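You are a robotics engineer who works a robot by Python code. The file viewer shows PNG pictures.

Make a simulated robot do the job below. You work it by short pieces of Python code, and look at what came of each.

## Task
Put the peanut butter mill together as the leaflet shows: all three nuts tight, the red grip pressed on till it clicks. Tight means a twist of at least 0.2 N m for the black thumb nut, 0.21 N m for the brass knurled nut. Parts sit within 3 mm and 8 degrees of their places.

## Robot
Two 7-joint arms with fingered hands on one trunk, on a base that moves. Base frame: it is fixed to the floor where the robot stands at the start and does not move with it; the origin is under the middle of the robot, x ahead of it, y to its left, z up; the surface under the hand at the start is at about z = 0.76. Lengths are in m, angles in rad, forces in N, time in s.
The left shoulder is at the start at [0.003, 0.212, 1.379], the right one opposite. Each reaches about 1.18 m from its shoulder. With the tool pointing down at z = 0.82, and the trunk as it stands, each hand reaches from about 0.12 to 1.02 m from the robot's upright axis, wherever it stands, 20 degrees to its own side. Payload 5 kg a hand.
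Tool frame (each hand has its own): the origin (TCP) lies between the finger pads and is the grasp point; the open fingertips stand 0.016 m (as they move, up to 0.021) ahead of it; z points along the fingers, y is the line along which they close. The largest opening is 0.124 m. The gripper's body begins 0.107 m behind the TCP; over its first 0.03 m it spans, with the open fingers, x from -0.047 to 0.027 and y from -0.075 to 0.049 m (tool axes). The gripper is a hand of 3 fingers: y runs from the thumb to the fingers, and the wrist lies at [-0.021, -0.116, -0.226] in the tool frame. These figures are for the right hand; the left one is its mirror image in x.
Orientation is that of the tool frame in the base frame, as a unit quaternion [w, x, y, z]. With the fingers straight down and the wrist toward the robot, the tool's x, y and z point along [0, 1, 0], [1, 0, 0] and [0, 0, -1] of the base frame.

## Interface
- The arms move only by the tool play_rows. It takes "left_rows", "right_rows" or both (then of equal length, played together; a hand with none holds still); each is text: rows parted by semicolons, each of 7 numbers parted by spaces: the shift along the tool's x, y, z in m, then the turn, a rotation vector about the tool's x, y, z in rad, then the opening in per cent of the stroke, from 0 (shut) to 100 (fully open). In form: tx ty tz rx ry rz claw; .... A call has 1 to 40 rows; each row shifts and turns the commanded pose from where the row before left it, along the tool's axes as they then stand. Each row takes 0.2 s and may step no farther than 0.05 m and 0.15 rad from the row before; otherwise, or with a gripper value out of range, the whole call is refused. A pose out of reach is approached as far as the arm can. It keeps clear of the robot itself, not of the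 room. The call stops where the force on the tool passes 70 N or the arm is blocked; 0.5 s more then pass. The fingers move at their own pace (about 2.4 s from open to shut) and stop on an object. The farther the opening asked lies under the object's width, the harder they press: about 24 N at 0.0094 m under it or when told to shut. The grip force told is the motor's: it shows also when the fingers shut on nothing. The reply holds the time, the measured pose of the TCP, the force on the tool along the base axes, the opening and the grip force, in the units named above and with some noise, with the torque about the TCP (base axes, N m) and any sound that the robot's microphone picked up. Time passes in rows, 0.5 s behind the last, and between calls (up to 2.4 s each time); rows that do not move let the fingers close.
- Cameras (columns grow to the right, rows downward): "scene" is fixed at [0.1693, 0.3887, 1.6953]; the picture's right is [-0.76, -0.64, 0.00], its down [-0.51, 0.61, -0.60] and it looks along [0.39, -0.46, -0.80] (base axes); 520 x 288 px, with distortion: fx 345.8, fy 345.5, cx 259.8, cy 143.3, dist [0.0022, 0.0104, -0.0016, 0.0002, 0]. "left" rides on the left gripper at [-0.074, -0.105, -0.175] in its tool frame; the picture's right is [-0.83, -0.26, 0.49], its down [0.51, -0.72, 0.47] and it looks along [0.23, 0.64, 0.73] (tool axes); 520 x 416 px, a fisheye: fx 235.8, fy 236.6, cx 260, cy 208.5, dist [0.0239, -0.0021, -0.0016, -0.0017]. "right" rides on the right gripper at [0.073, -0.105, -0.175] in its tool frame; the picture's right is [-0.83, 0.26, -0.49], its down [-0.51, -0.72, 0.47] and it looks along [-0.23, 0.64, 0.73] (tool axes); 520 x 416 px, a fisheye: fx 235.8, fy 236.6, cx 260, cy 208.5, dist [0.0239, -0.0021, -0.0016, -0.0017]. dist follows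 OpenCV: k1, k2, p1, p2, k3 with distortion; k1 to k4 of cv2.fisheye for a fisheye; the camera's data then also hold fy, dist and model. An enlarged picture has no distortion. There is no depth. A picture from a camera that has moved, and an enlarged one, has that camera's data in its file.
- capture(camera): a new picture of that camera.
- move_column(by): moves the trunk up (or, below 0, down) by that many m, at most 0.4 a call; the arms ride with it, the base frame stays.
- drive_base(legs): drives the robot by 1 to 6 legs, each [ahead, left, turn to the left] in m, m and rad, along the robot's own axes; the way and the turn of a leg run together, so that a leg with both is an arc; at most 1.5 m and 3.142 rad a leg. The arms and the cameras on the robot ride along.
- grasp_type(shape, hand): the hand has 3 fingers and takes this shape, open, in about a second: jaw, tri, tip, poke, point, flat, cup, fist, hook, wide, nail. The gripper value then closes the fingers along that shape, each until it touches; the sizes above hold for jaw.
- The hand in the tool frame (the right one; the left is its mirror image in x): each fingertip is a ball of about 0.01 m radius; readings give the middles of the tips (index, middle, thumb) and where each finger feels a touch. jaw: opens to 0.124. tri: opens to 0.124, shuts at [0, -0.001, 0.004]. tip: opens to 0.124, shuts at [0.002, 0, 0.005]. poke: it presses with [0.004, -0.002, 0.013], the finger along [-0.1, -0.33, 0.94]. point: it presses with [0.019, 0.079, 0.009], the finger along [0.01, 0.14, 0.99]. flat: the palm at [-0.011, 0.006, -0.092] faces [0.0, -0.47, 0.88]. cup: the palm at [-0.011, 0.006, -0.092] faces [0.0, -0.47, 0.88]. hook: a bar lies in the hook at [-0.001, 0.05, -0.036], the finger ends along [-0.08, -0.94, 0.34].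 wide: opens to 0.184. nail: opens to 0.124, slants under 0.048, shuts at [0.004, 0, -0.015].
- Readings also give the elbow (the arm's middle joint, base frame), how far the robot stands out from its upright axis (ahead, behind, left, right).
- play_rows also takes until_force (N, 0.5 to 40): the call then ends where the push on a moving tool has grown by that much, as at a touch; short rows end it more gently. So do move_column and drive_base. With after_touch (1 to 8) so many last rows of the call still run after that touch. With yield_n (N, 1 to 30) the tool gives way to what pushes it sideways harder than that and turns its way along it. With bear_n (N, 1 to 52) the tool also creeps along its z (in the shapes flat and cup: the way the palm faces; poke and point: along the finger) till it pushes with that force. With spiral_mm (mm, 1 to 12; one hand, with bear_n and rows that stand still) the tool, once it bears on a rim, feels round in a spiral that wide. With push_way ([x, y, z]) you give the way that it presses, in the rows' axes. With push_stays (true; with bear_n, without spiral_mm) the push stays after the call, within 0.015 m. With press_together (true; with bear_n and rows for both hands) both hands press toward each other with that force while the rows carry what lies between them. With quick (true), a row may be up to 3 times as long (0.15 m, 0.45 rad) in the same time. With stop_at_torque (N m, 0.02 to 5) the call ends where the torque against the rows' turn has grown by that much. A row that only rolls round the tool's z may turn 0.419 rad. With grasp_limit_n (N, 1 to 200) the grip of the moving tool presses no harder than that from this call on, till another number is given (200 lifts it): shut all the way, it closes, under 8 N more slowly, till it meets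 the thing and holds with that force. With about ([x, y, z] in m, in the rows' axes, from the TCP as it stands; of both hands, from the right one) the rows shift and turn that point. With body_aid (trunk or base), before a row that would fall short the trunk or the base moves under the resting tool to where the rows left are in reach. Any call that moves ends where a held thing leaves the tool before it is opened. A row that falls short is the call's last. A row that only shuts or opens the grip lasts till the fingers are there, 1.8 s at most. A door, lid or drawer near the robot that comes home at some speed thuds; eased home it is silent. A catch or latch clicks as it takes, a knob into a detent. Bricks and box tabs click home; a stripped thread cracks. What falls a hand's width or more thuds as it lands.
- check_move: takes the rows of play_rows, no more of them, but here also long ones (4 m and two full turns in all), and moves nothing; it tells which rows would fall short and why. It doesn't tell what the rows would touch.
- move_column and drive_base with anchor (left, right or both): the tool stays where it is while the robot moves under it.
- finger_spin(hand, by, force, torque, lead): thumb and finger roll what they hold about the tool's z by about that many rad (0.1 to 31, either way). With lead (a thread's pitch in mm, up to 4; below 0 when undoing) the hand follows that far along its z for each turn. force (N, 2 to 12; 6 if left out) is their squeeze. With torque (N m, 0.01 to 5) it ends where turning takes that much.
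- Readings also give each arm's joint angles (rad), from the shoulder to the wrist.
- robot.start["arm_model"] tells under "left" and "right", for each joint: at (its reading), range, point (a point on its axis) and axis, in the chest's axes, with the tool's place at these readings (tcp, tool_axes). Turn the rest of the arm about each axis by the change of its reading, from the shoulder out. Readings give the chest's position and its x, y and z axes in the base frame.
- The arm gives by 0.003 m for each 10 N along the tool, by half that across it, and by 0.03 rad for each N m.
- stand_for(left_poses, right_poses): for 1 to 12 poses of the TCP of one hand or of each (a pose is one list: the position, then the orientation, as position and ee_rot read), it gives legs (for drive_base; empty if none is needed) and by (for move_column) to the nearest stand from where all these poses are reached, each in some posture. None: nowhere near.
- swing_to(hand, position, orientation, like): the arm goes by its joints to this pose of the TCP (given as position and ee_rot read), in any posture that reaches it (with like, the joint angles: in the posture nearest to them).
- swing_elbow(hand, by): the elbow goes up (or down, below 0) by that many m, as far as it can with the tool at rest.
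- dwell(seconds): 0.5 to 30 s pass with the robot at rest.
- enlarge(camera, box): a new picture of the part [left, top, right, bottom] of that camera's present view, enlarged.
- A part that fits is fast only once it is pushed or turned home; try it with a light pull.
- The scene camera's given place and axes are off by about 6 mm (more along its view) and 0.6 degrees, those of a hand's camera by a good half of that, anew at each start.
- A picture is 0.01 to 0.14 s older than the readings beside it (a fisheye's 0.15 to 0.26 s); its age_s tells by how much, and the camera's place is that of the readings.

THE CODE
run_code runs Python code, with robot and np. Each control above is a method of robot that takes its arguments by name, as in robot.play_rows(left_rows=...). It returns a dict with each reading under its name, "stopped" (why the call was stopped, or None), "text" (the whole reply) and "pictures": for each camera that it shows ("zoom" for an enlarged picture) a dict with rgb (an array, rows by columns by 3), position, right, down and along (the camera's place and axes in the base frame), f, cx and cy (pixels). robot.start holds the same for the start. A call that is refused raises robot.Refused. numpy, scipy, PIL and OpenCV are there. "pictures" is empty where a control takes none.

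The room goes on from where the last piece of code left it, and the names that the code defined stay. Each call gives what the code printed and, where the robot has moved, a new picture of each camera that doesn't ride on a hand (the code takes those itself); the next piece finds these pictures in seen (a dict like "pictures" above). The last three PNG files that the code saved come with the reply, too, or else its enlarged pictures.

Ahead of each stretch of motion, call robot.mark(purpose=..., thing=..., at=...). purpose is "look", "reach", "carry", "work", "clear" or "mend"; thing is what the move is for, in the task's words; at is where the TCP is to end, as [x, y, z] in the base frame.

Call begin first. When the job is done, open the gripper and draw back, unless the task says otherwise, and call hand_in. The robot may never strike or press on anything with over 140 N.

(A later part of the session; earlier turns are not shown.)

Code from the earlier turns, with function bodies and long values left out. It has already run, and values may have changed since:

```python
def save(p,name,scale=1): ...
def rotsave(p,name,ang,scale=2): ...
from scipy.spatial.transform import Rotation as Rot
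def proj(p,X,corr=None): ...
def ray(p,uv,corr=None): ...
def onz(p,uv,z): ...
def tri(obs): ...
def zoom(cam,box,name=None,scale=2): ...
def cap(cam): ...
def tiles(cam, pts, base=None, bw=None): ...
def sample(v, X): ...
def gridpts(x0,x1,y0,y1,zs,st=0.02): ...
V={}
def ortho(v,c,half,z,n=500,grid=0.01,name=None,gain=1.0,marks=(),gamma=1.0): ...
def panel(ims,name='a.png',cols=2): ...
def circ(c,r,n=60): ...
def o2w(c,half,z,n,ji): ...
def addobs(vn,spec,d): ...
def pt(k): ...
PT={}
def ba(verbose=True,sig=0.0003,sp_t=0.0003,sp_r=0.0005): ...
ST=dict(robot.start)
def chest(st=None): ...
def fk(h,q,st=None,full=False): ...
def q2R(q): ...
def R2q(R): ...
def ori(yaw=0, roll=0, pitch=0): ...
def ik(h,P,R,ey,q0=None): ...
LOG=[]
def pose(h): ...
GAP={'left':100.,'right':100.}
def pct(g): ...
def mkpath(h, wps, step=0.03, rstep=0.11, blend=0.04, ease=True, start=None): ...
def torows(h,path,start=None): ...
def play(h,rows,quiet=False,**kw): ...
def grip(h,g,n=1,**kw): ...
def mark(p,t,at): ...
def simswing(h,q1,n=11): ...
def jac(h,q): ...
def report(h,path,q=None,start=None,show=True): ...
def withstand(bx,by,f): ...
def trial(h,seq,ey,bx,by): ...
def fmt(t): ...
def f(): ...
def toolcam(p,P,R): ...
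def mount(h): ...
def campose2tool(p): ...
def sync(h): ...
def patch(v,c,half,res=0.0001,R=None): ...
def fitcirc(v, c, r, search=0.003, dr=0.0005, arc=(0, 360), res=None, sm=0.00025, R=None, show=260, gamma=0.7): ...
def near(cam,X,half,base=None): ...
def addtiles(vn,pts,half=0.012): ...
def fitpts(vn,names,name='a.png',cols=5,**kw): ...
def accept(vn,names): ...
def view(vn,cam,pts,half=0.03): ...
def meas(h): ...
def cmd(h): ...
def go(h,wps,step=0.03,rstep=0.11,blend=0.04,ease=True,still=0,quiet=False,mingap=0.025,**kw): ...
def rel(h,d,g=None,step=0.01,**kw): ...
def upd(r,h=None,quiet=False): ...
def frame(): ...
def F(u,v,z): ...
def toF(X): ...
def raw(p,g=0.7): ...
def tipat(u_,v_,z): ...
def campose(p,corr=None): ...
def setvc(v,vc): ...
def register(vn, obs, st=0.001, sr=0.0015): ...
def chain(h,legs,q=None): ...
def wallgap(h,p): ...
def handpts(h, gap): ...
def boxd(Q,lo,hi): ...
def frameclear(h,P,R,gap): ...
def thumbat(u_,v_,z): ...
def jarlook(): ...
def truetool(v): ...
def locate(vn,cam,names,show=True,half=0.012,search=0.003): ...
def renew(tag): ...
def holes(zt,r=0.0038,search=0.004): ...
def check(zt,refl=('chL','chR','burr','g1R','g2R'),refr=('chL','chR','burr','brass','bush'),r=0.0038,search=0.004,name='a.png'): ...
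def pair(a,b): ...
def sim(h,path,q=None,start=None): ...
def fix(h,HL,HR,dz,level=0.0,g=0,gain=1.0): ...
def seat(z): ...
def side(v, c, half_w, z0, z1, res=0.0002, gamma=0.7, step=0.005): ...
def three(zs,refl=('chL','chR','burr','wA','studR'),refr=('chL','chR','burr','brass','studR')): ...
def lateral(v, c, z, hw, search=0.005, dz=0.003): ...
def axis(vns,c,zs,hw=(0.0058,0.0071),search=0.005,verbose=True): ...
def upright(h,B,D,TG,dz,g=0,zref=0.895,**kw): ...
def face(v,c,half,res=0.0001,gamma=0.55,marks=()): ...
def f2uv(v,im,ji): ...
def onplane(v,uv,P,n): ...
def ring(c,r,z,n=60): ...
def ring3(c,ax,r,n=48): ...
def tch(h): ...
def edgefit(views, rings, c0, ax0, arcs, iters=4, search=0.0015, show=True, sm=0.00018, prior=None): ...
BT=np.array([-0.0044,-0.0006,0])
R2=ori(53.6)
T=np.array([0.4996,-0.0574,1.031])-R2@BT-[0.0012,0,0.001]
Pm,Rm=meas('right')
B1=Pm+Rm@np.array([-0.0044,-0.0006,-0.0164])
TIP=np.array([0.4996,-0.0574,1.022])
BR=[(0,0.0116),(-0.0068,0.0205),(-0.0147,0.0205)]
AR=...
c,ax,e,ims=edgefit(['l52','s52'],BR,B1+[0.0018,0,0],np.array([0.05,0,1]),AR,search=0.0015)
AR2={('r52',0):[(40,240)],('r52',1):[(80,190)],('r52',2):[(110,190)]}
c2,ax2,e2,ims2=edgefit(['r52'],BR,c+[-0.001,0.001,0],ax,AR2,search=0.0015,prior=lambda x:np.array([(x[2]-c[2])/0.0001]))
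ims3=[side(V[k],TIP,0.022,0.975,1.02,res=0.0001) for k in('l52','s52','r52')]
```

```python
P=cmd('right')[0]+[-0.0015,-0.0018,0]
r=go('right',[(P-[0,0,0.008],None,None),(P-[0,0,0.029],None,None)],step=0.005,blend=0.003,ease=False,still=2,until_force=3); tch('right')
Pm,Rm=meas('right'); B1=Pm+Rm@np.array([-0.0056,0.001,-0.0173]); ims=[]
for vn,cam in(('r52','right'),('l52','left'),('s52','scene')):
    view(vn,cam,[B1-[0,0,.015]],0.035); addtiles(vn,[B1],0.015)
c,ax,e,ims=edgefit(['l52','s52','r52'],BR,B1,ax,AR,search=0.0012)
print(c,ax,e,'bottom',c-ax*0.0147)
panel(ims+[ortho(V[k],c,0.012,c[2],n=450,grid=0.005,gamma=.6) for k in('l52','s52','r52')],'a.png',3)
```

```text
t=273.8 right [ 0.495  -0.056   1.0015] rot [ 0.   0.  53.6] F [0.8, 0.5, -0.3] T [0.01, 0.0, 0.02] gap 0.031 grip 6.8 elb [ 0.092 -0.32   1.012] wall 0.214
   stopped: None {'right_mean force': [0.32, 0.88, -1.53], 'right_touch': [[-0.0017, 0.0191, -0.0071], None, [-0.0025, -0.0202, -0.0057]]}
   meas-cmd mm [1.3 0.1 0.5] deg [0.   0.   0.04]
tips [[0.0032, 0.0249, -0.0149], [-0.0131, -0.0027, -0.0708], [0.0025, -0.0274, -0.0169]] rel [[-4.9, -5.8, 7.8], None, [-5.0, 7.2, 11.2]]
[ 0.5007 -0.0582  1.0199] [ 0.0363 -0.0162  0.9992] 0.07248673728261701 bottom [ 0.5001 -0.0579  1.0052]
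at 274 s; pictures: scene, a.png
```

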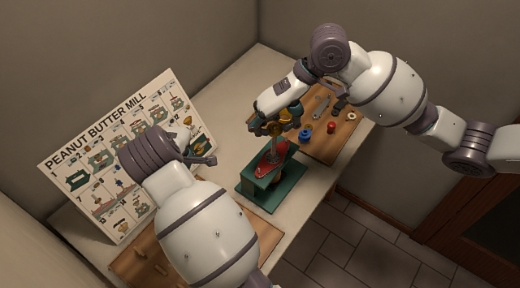

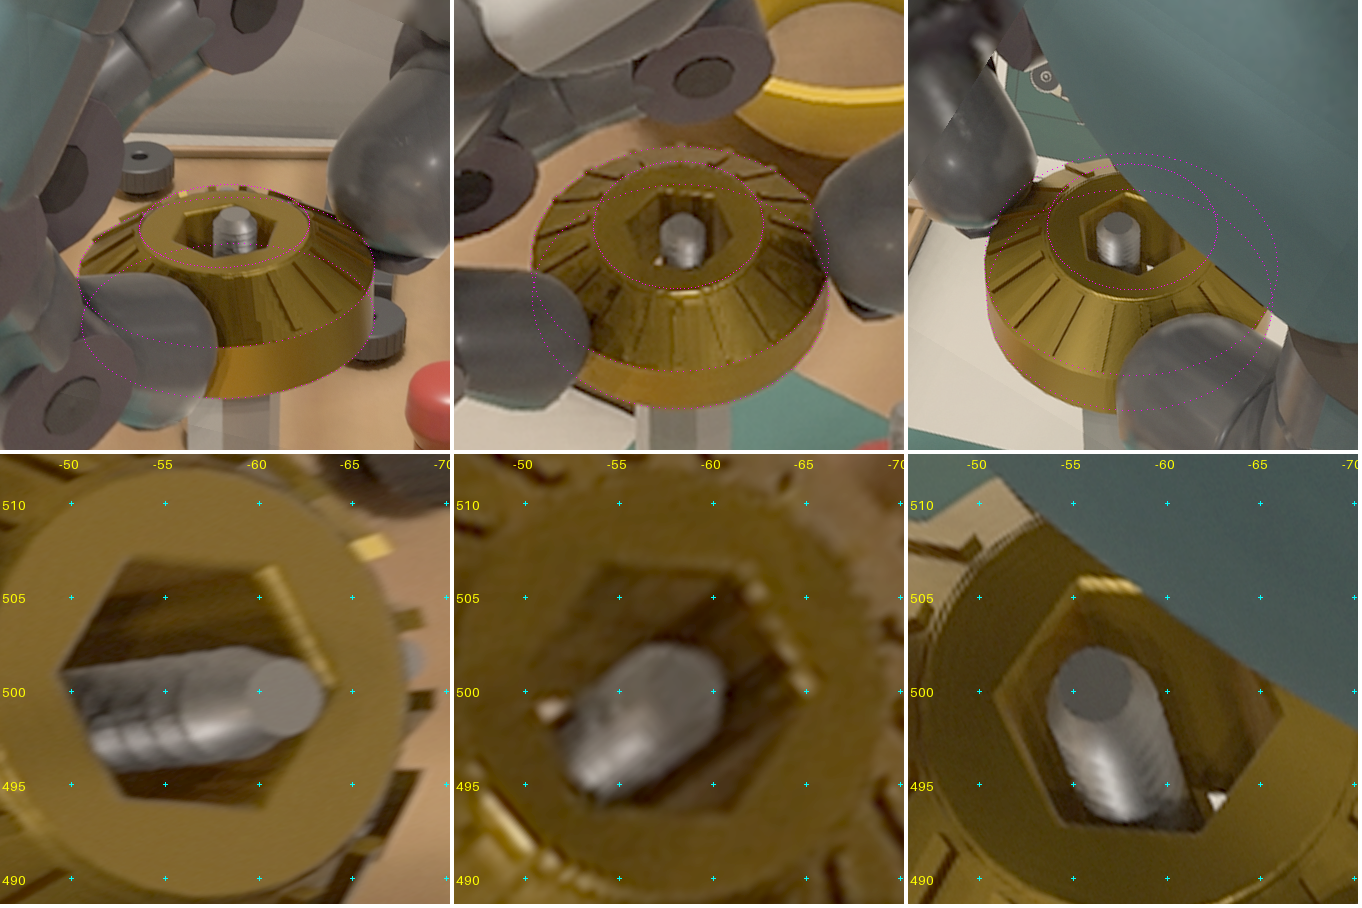

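```python
P=cmd('right')[0]+[-0.001,0.0013,0]
r=go('right',[(P-[0,0,0.001],None,None),(P-[0,0,0.021],None,None)],step=[0.001,0.003],blend=0,ease=False,still=2,until_force=2.5); tch('right')
Pm,Rm=meas('right'); B1=Pm+Rm@np.array([-0.0056,0.001,-0.0173]); ims=[]
for vn,cam in(('r52','right'),('l52','left'),('s52','scene')):
    view(vn,cam,[B1-[0,0,.015],B1+[0,0,.02]],0.035); addtiles(vn,[B1],0.015)
panel([face(V[k],B1+[0,0,.005],0.045,res=0.00015,marks=[TIP]) for k in('l52','s52','r52')],'a.png',3)
```

```text
t=276.7 right [ 0.4939 -0.0533  0.9808] rot [ 0.   0.  53.6] F [-0.2, 0.5, 0.9] T [0.0, 0.02, -0.03] gap 0.0174 grip 7.4 elb [ 0.087 -0.32   0.999] wall 0.214
   stopped: stopped in row 11 (right hand): the held thing left the tool; the commanded pose is now the measured one {'right_mean force': [-0.18, 0.12, 0.63]}
   meas-cmd mm [0. 0. 0.] deg [0. 0. 0.]
no touch
at 277 s; pictures: scene, a.png
```

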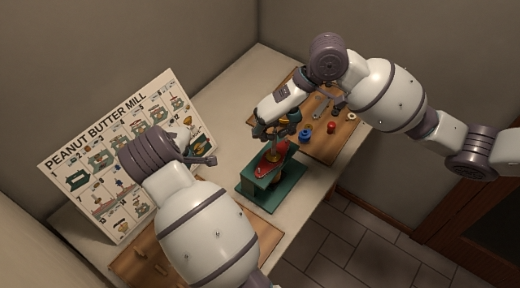

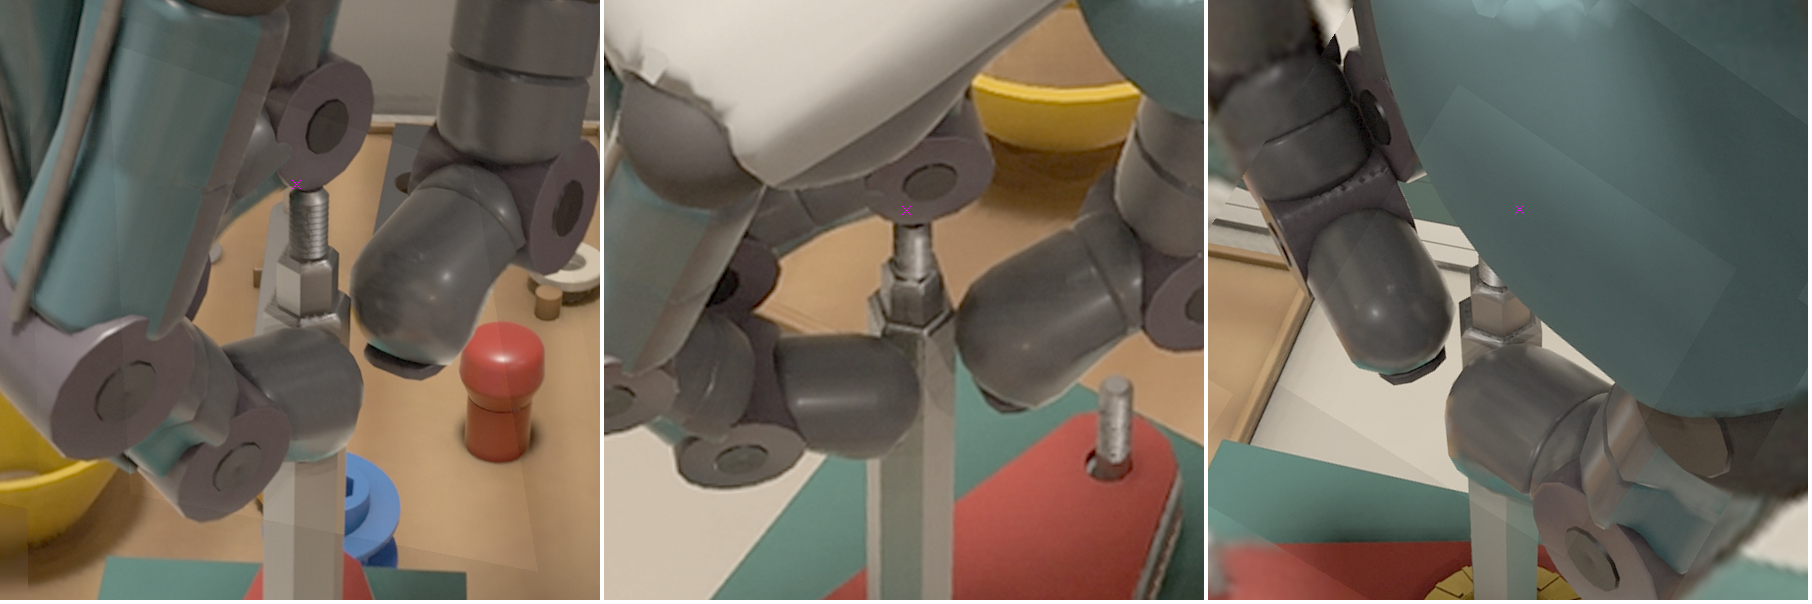

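```python
mark('clear','brass burr',[0.494,-0.053,1.06])
P=cmd('right')[0]; GAP['right']=22
r=go('right',[(P+[0,0,0.012],None,26),(P+[0,0,0.075],None,38)],step=[0.006,0.02],blend=0,ease=False,still=1)
SB=np.array([0.4996,-0.0574,0.90]); ims=[]
for vn,cam in(('r53','right'),('l53','left'),('s53','scene')):
    view(vn,cam,[SB,TIP,SB+[0,0,.06]],0.035); addtiles(vn,[SB,TIP],0.02)
panel([face(V[k],SB-[0,0,.005],0.04,res=0.00014) for k in('l53','s53','r53')]+[side(V[k],TIP,0.03,0.97,1.03,res=0.000105) for k in('l53','s53','r53')],'a.png',3)
print([ (e['t'],[k for k in e if 'sound' in k or 'heard' in k]) for e in LOG[-3:]]); print(LOG[-2]['text'][-500:])
```

```text
t=279.1 right [ 0.4954 -0.0552  1.0553] rot [ 0.   0.  53.6] F [-0.6, 0.6, 0.2] T [-0.03, 0.01, 0.02] gap 0.0472 grip 0.0 elb [ 0.116 -0.323  1.029] wall 0.215
   meas-cmd mm [ 1.5 -1.9 -0.5] deg [0. 0. 0.]
[(273.8, []), (276.7, []), (279.1, [])]
 -1.532, -0.398]
right_elbow: [0.0868, -0.3197, 0.9992]
right joints allow a turn about the tool's z of: [2.269, -2.967]
trunk travel left (down, up): [-0.563, 0.0]
robot x, y, heading: [-0.2028, -0.0152, 0.001]
stands out: [0.861, 0.26, 0.394, 0.391]
chest position: [-0.2184, -0.0136, 1.3812]
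chest axes: [[0.993, 0.0009, -0.1178], [-0.0009, 1.0, 0.0], [0.1178, 0.0001, 0.993]]
stops so far: 1
stopped in row 11 (right hand): the held thing left the tool; the commanded pose is now the measured one
at 279 s; pictures: scene, a.png
```

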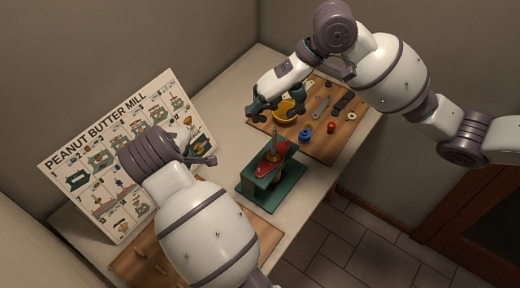

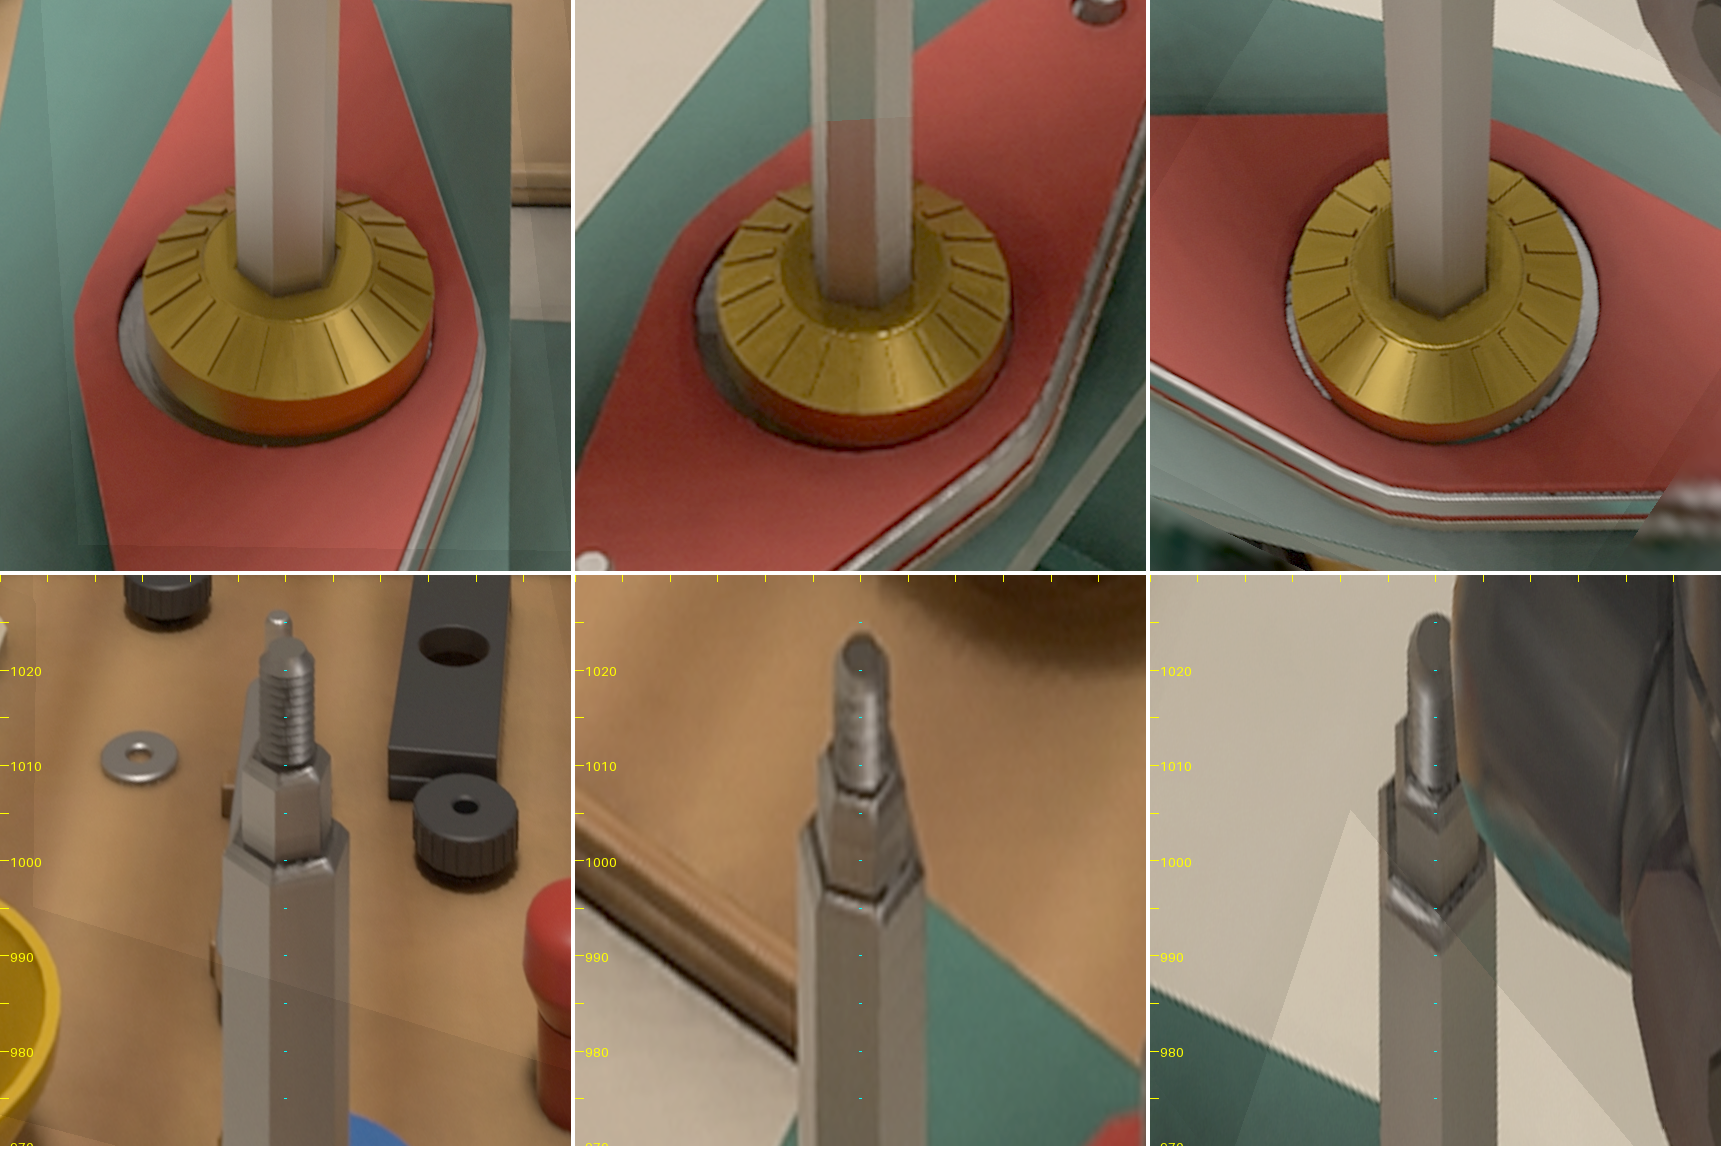

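```python
AR={('s53',0):[(20,230)],('s53',1):[(20,230)],('l53',0):[(0,200)],('l53',1):[(0,190)],('l53',2):[(20,170)]}
c,ax,e,ims=edgefit(['l53','s53'],BR,[0.4994,-0.0574,0.900],np.array([0,0,1.]),AR,search=0.0015); print(c,ax,e)
A=PT['auger']
for vn,cam in(('r54','right'),('l54','left'),('s54','scene')):
    view(vn,cam,[A-[0,0,.02]],0.04); addtiles(vn,[A,A-[0,0,.035]],0.022)
panel(ims+[raw(V['r54']).resize((560,448))]+[side(V[k],A,0.03,0.745,0.835,res=0.00012) for k in('l54','s54','r54')],'a.png',3)
for k in('r54','l54','s54'):
    C=campose(V[k])[0]; d=C-A; print(k,np.degrees(np.arctan2(d[1],d[0])),np.degrees(np.arctan2(d[2],np.hypot(*d[:2]))))
```

```text
[ 0.4988 -0.0567  0.9019] [-0.0079  0.0182  0.9998] 0.08919482355513358
r54 133.54488710193021 64.31072757740385
l54 95.70281986059366 39.315875551393354
s54 118.20109274392853 50.769594176923505
at 279 s; pictures: a.png
```

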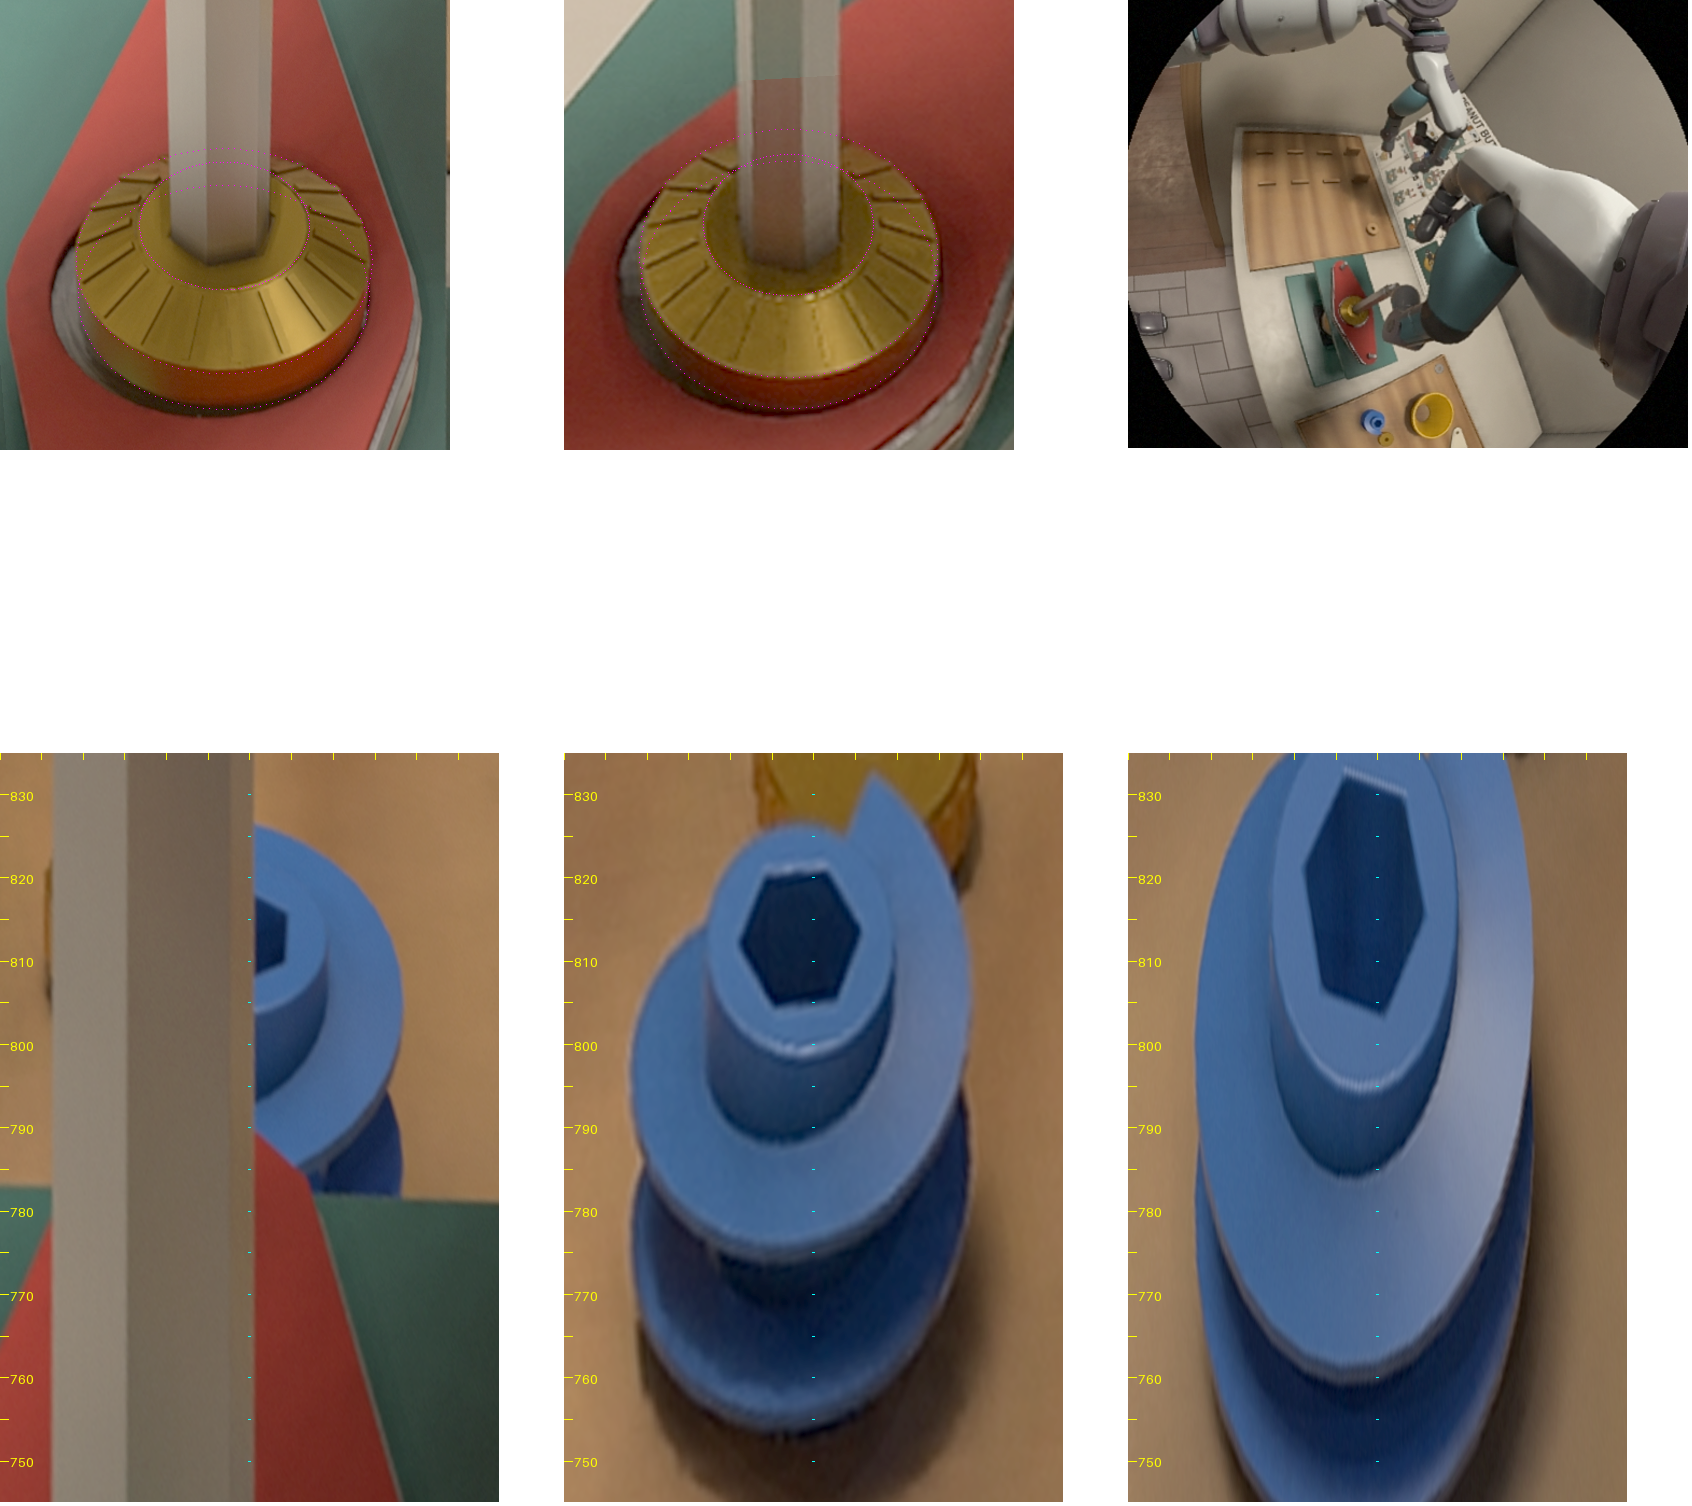

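```python
ims=[]
for vn in('s54','r54'):
    cc,r_,o=fitcirc(V[vn],A,0.0114,search=0.003,dr=0.0003,show=400,arc=(-60,200)); ims.append(o); print(vn,cc,r_)
    if vn=='s54': A2=cc
PT['auger']=A=A2
RA=ori(53,4,8); JC=np.array([-0.003,0.0005,0.0045])
G=np.array([A[0],A[1],0.812-0.0111]); PA=G-RA@JC; print(PA)
mark('reach','blue auger',PA.tolist())
r=robot.grasp_type(shape='jaw',hand='right'); upd(r,'right',True); GAP['right']=100
r=go('right',[([0.503,-0.19,1.03],ori(53,2,3),70),([PA[0],PA[1]-0.002,0.93],RA,45),(PA+[0,0,0.035],RA,42)],step=[0.03,0.03,0.02],blend=[0.06,0.03],still=3)
Pm,Rm=meas('right')
for vn,cam in(('r55','right'),('s55','scene')):
    view(vn,cam,[A],0.04); addtiles(vn,[A],0.015); cc,r_,o=fitcirc(V[vn],A,0.0114,search=0.002,dr=0.0003,show=400,arc=(-60,200)); ims.append(o); print(vn,cc,r_,((cc-(Pm+Rm@JC))*1000).round(1))
panel(ims+[face(V[k],A,0.06,res=0.0003) for k in('r55','s55')],'a.png',4); print(ST['right_fingertips'])
```

```text
s54 [ 0.5134 -0.2443  0.812 ] 0.011314285714285714
r54 [ 0.5128 -0.2418  0.812 ] 0.011207142857142856
[ 0.5114 -0.2426  0.8056]
t=284.1 right [ 0.5125 -0.2436  0.8416] rot [-0.1  9.2 52.9] F [-0.5, -0.3, -0.2] T [0.03, -0.01, 0.02] gap 0.0529 grip 0.1 elb [ 0.055 -0.394  1.01 ] wall 0.134
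   stopped: None {'right_mean force': [0.36, -0.09, -0.32]}
   meas-cmd mm [ 1.1 -1.   1. ] deg [-0.05 -0.14 -0.21]
r55 [ 0.5129 -0.2448  0.812 ] 0.0113375 [ -1.6   0.5 -24.9]
s55 [ 0.5137 -0.2443  0.812 ] 0.0115125 [ -0.9   1.1 -24.9]
[[0.0076, 0.0349, 0.0045], [-0.0145, 0.0356, 0.005], [-0.0006, -0.037, 0.0043]]
at 284 s; pictures: scene, a.png
```

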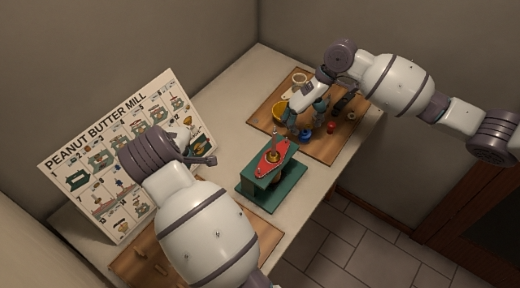

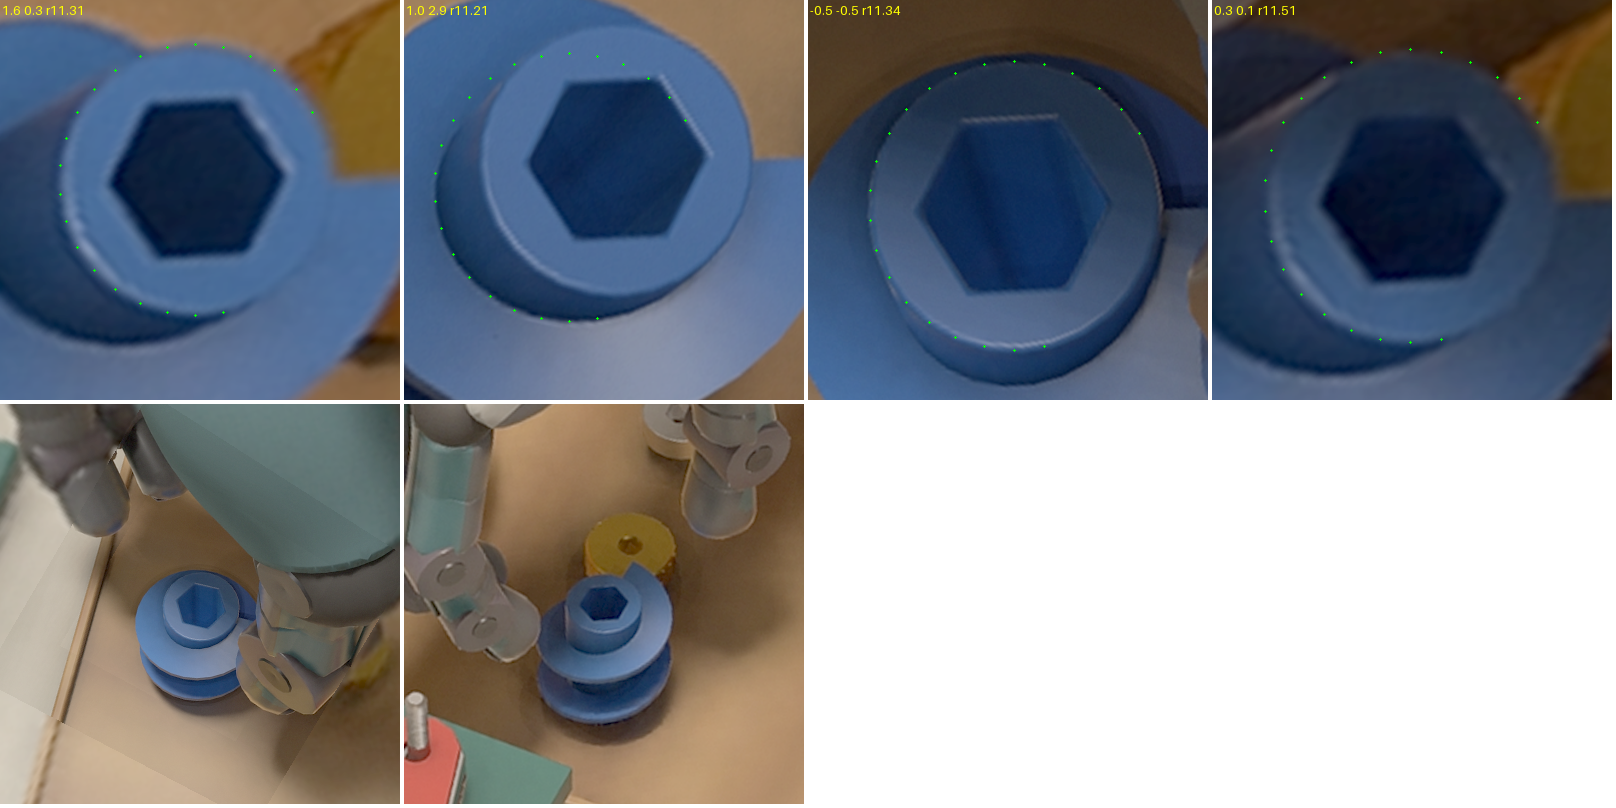

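```python
A=PT['auger']=np.array([0.5134,-0.2446,0.812])
P1=cmd('right')[0]+[-0.0012,0.0007,-0.036]
r=go('right',[(P1+[0,0,0.02],None,None),(P1,None,36)],step=0.008,blend=0.005,still=1)
r=grip('right',0,1,grasp_limit_n=4); tch('right')
Pm,Rm=meas('right'); print([ (Pm+Rm@np.array(c)-A).round(4) for c in ST['right_touch'] if c])
for vn,cam in(('r55','right'),('s55','scene')): view(vn,cam,[A],0.04)
panel([face(V[k],A-[0,0,.015],0.05,res=0.00017,marks=[ring(A,.0113,.812),ring(A,.0203,.770)]) for k in('r55','s55')],'a.png',4)
```

```text
t=286.2 right [ 0.5098 -0.2433  0.8054] rot [-0.1  9.2 52.9] F [0.5, -0.3, 0.6] T [0.0, 0.0, 0.04] gap 0.0455 grip 0.0 elb [ 0.053 -0.391  1.006] wall 0.137
   meas-cmd mm [-0.4 -1.4  0.8] deg [-0.05 -0.14 -0.21]
t=287.3 right [ 0.5098 -0.2434  0.8054] rot [ 0.   9.1 53.1] F [0.4, -0.4, 0.2] T [0.0, 0.03, 0.04] gap 0.0352 grip 4.3 elb [ 0.053 -0.391  1.006] wall 0.137
   stopped: None {'right_mean force': [-0.12, 0.12, 0.19], 'right_touch': [[0.0048, 0.0162, 0.0052], [-0.0125, 0.0188, 0.0069], [-0.0029, -0.0182, 0.0002]]}
tips [[0.0076, 0.0247, 0.0041], [-0.016, 0.026, 0.0056], [0.0001, -0.0271, 0.0036]] rel [[-2.8, -8.5, 1.1], [3.5, -7.2, 1.3], [-3.0, 8.9, -3.4]]
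[array([ 0.0014,  0.0166, -0.0136]), array([ 0.0165,  0.0082, -0.0168]), array([-0.0121, -0.015 , -0.0045])]
at 287 s; pictures: scene
```

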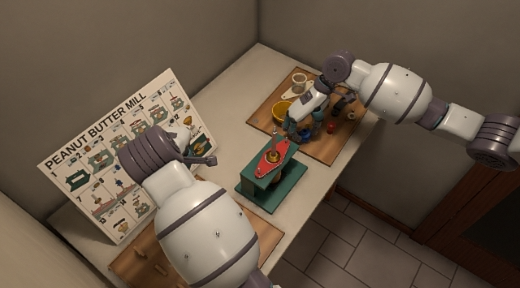

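```python
AT=Rm.T@(A-Pm); mark('carry','blue auger',[0.497,-0.056,0.943])
r=rel('right',[0,0,0.03],step=0.008,still=2); tch('right')
Pm,Rm=meas('right'); A1=Pm+Rm@AT
for vn,cam in(('r55','right'),('s55','scene'),('l55','left')): view(vn,cam,[A1-[0,0,.015]],0.035)
panel([face(V[k],A1-[0,0,.02],0.04,res=0.00014,marks=[ring(A1,.0113,A1[2]),ring(A1,.0203,A1[2]-.022),ring(A1,.0203,A1[2]-.044)]) for k in('r55','s55','l55')],'a.png',3)
```

```text
t=288.5 right [ 0.5104 -0.243   0.8149] rot [ 0.   9.1 53.1] F [0.0, 0.6, 0.0] T [-0.01, 0.0, -0.02] gap 0.0203 grip 0.0 elb [ 0.054 -0.39   1.005] wall 0.138
   stopped: stopped in row 4 (right hand): the held thing left the tool; the commanded pose is now the measured one {}
   meas-cmd mm [0. 0. 0.] deg [0. 0. 0.]
no touch
at 288 s; pictures: scene, a.png
```

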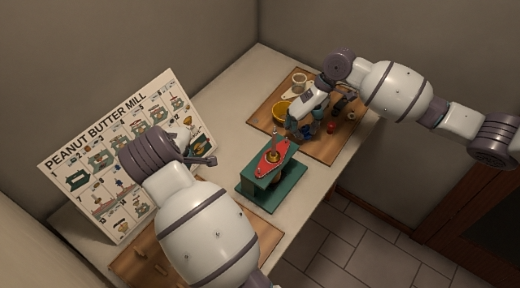

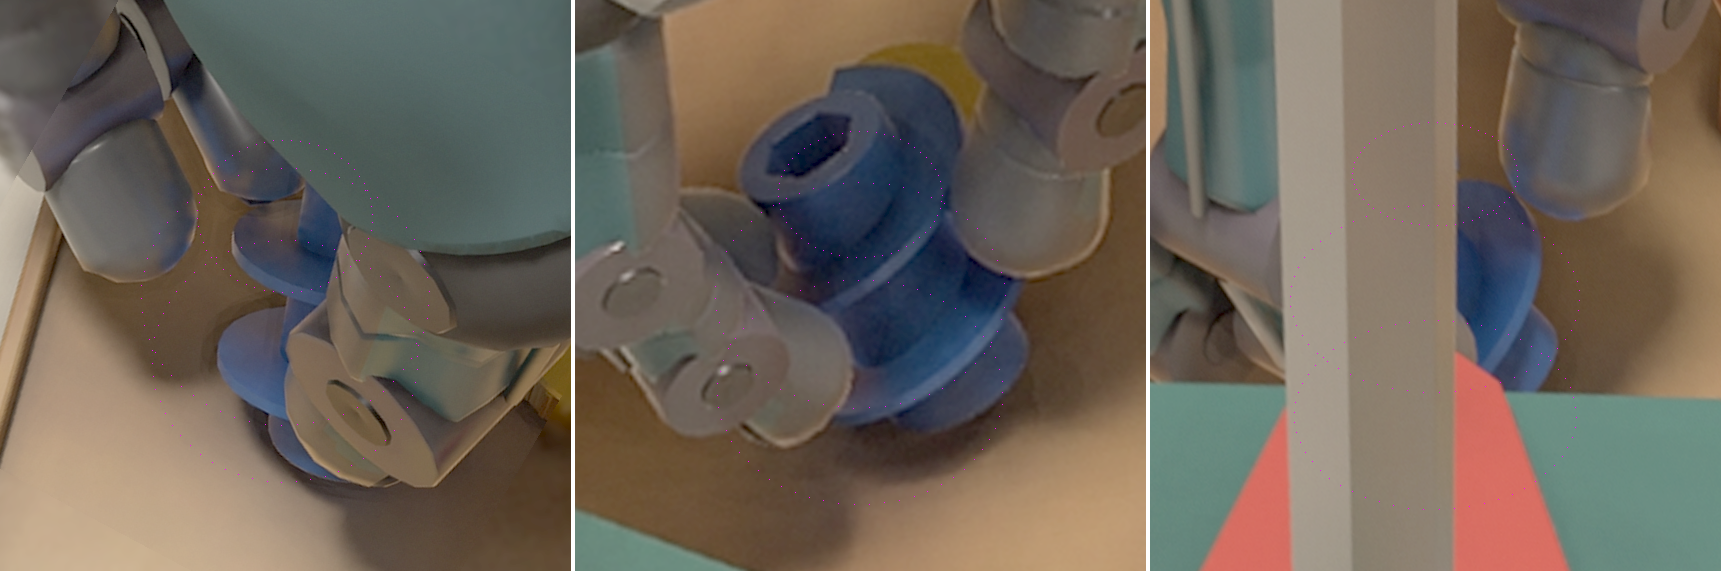

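```python
for vn,cam in(('r55','right'),('s55','scene'),('l55','left')): view(vn,cam,[A-[0,0,.015]],0.055)
r=robot.capture(camera='right'); print(r['text'][:900])
panel([face(V[k],A-[0,0,.02],0.06,res=0.0002,marks=[ring(A,.0113,A[2]),ring(A,.0113,.766)]) for k in('r55','s55','l55')],'a.png',3)
```

```text
taken
at 288 s; pictures: a.png
```

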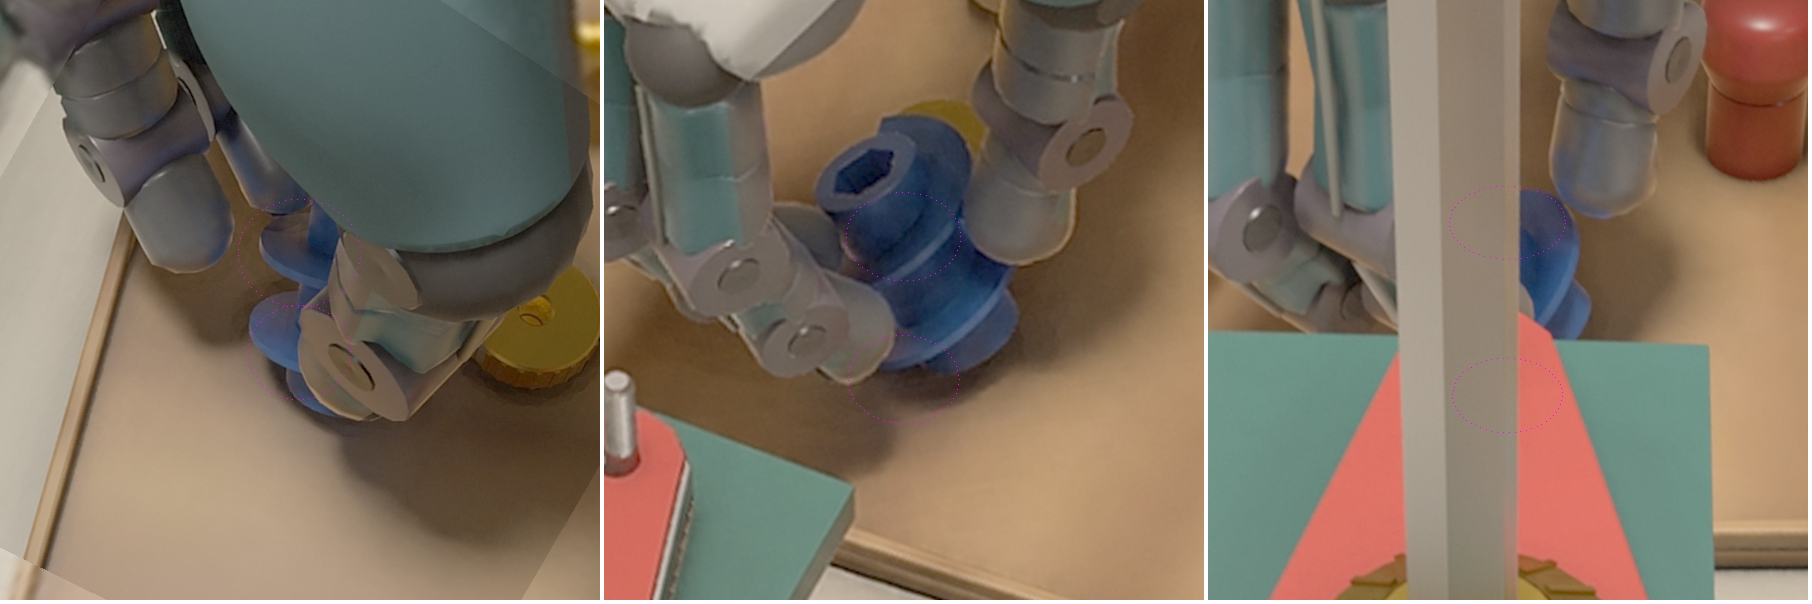

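```python
def augm(c,rv):
    Rr=Rot.from_rotvec(rv).as_matrix(); t=np.radians(np.arange(0,712,3.)); a=np.radians(-88)-t
    H=np.stack([.0203*np.cos(a),.0203*np.sin(a),-.022*t/(2*np.pi)],1)
    hx=np.radians(2.7+30+60*np.arange(7)); Hx=np.stack([.00785*np.cos(hx),.00785*np.sin(hx),0*hx],1)
    T=lambda X:np.array(c)+X@Rr.T
    return [T(H),T(ring([0,0],.0113,0)),T(ring([0,0],.0113,-.046)),T(Hx),T(np.array([[.0113*np.cos(a[0]),.0113*np.sin(a[0]),0],H[0]]))]
for vn in('r55','s55','l55'): addtiles(vn,[A+[.008,-.012,0],A+[0,-.012,-.03]],0.022)
c0=np.array([0.528,-0.2555,0.812]); rv0=np.radians(28)*np.array([-np.sin(np.radians(14)),np.cos(np.radians(14)),0])
CC=A+[0.004,-0.012,-0.02]; IM={k:face(V[k],CC,0.04,res=0.00013,marks=augm(c0,rv0),gamma=.45) for k in('r55','s55','l55')}
panel(list(IM.values())+[face(V[k],CC,0.04,res=0.00013,gamma=.45) for k in('r55','s55','l55')],'a.png',3)
print(ST['right_fingertips']); print(Pm+np.array(ST['right_fingertips'])@Rm.T)
```

```text
[[0.0083, 0.0178, 0.0045], [-0.0158, 0.0193, 0.0042], [-0.0003, -0.0219, 0.0028]]
[[ 0.5137 -0.2241  0.8086]
 [ 0.5338 -0.2374  0.807 ]
 [ 0.4973 -0.2608  0.8151]]
at 288 s; pictures: a.png
```

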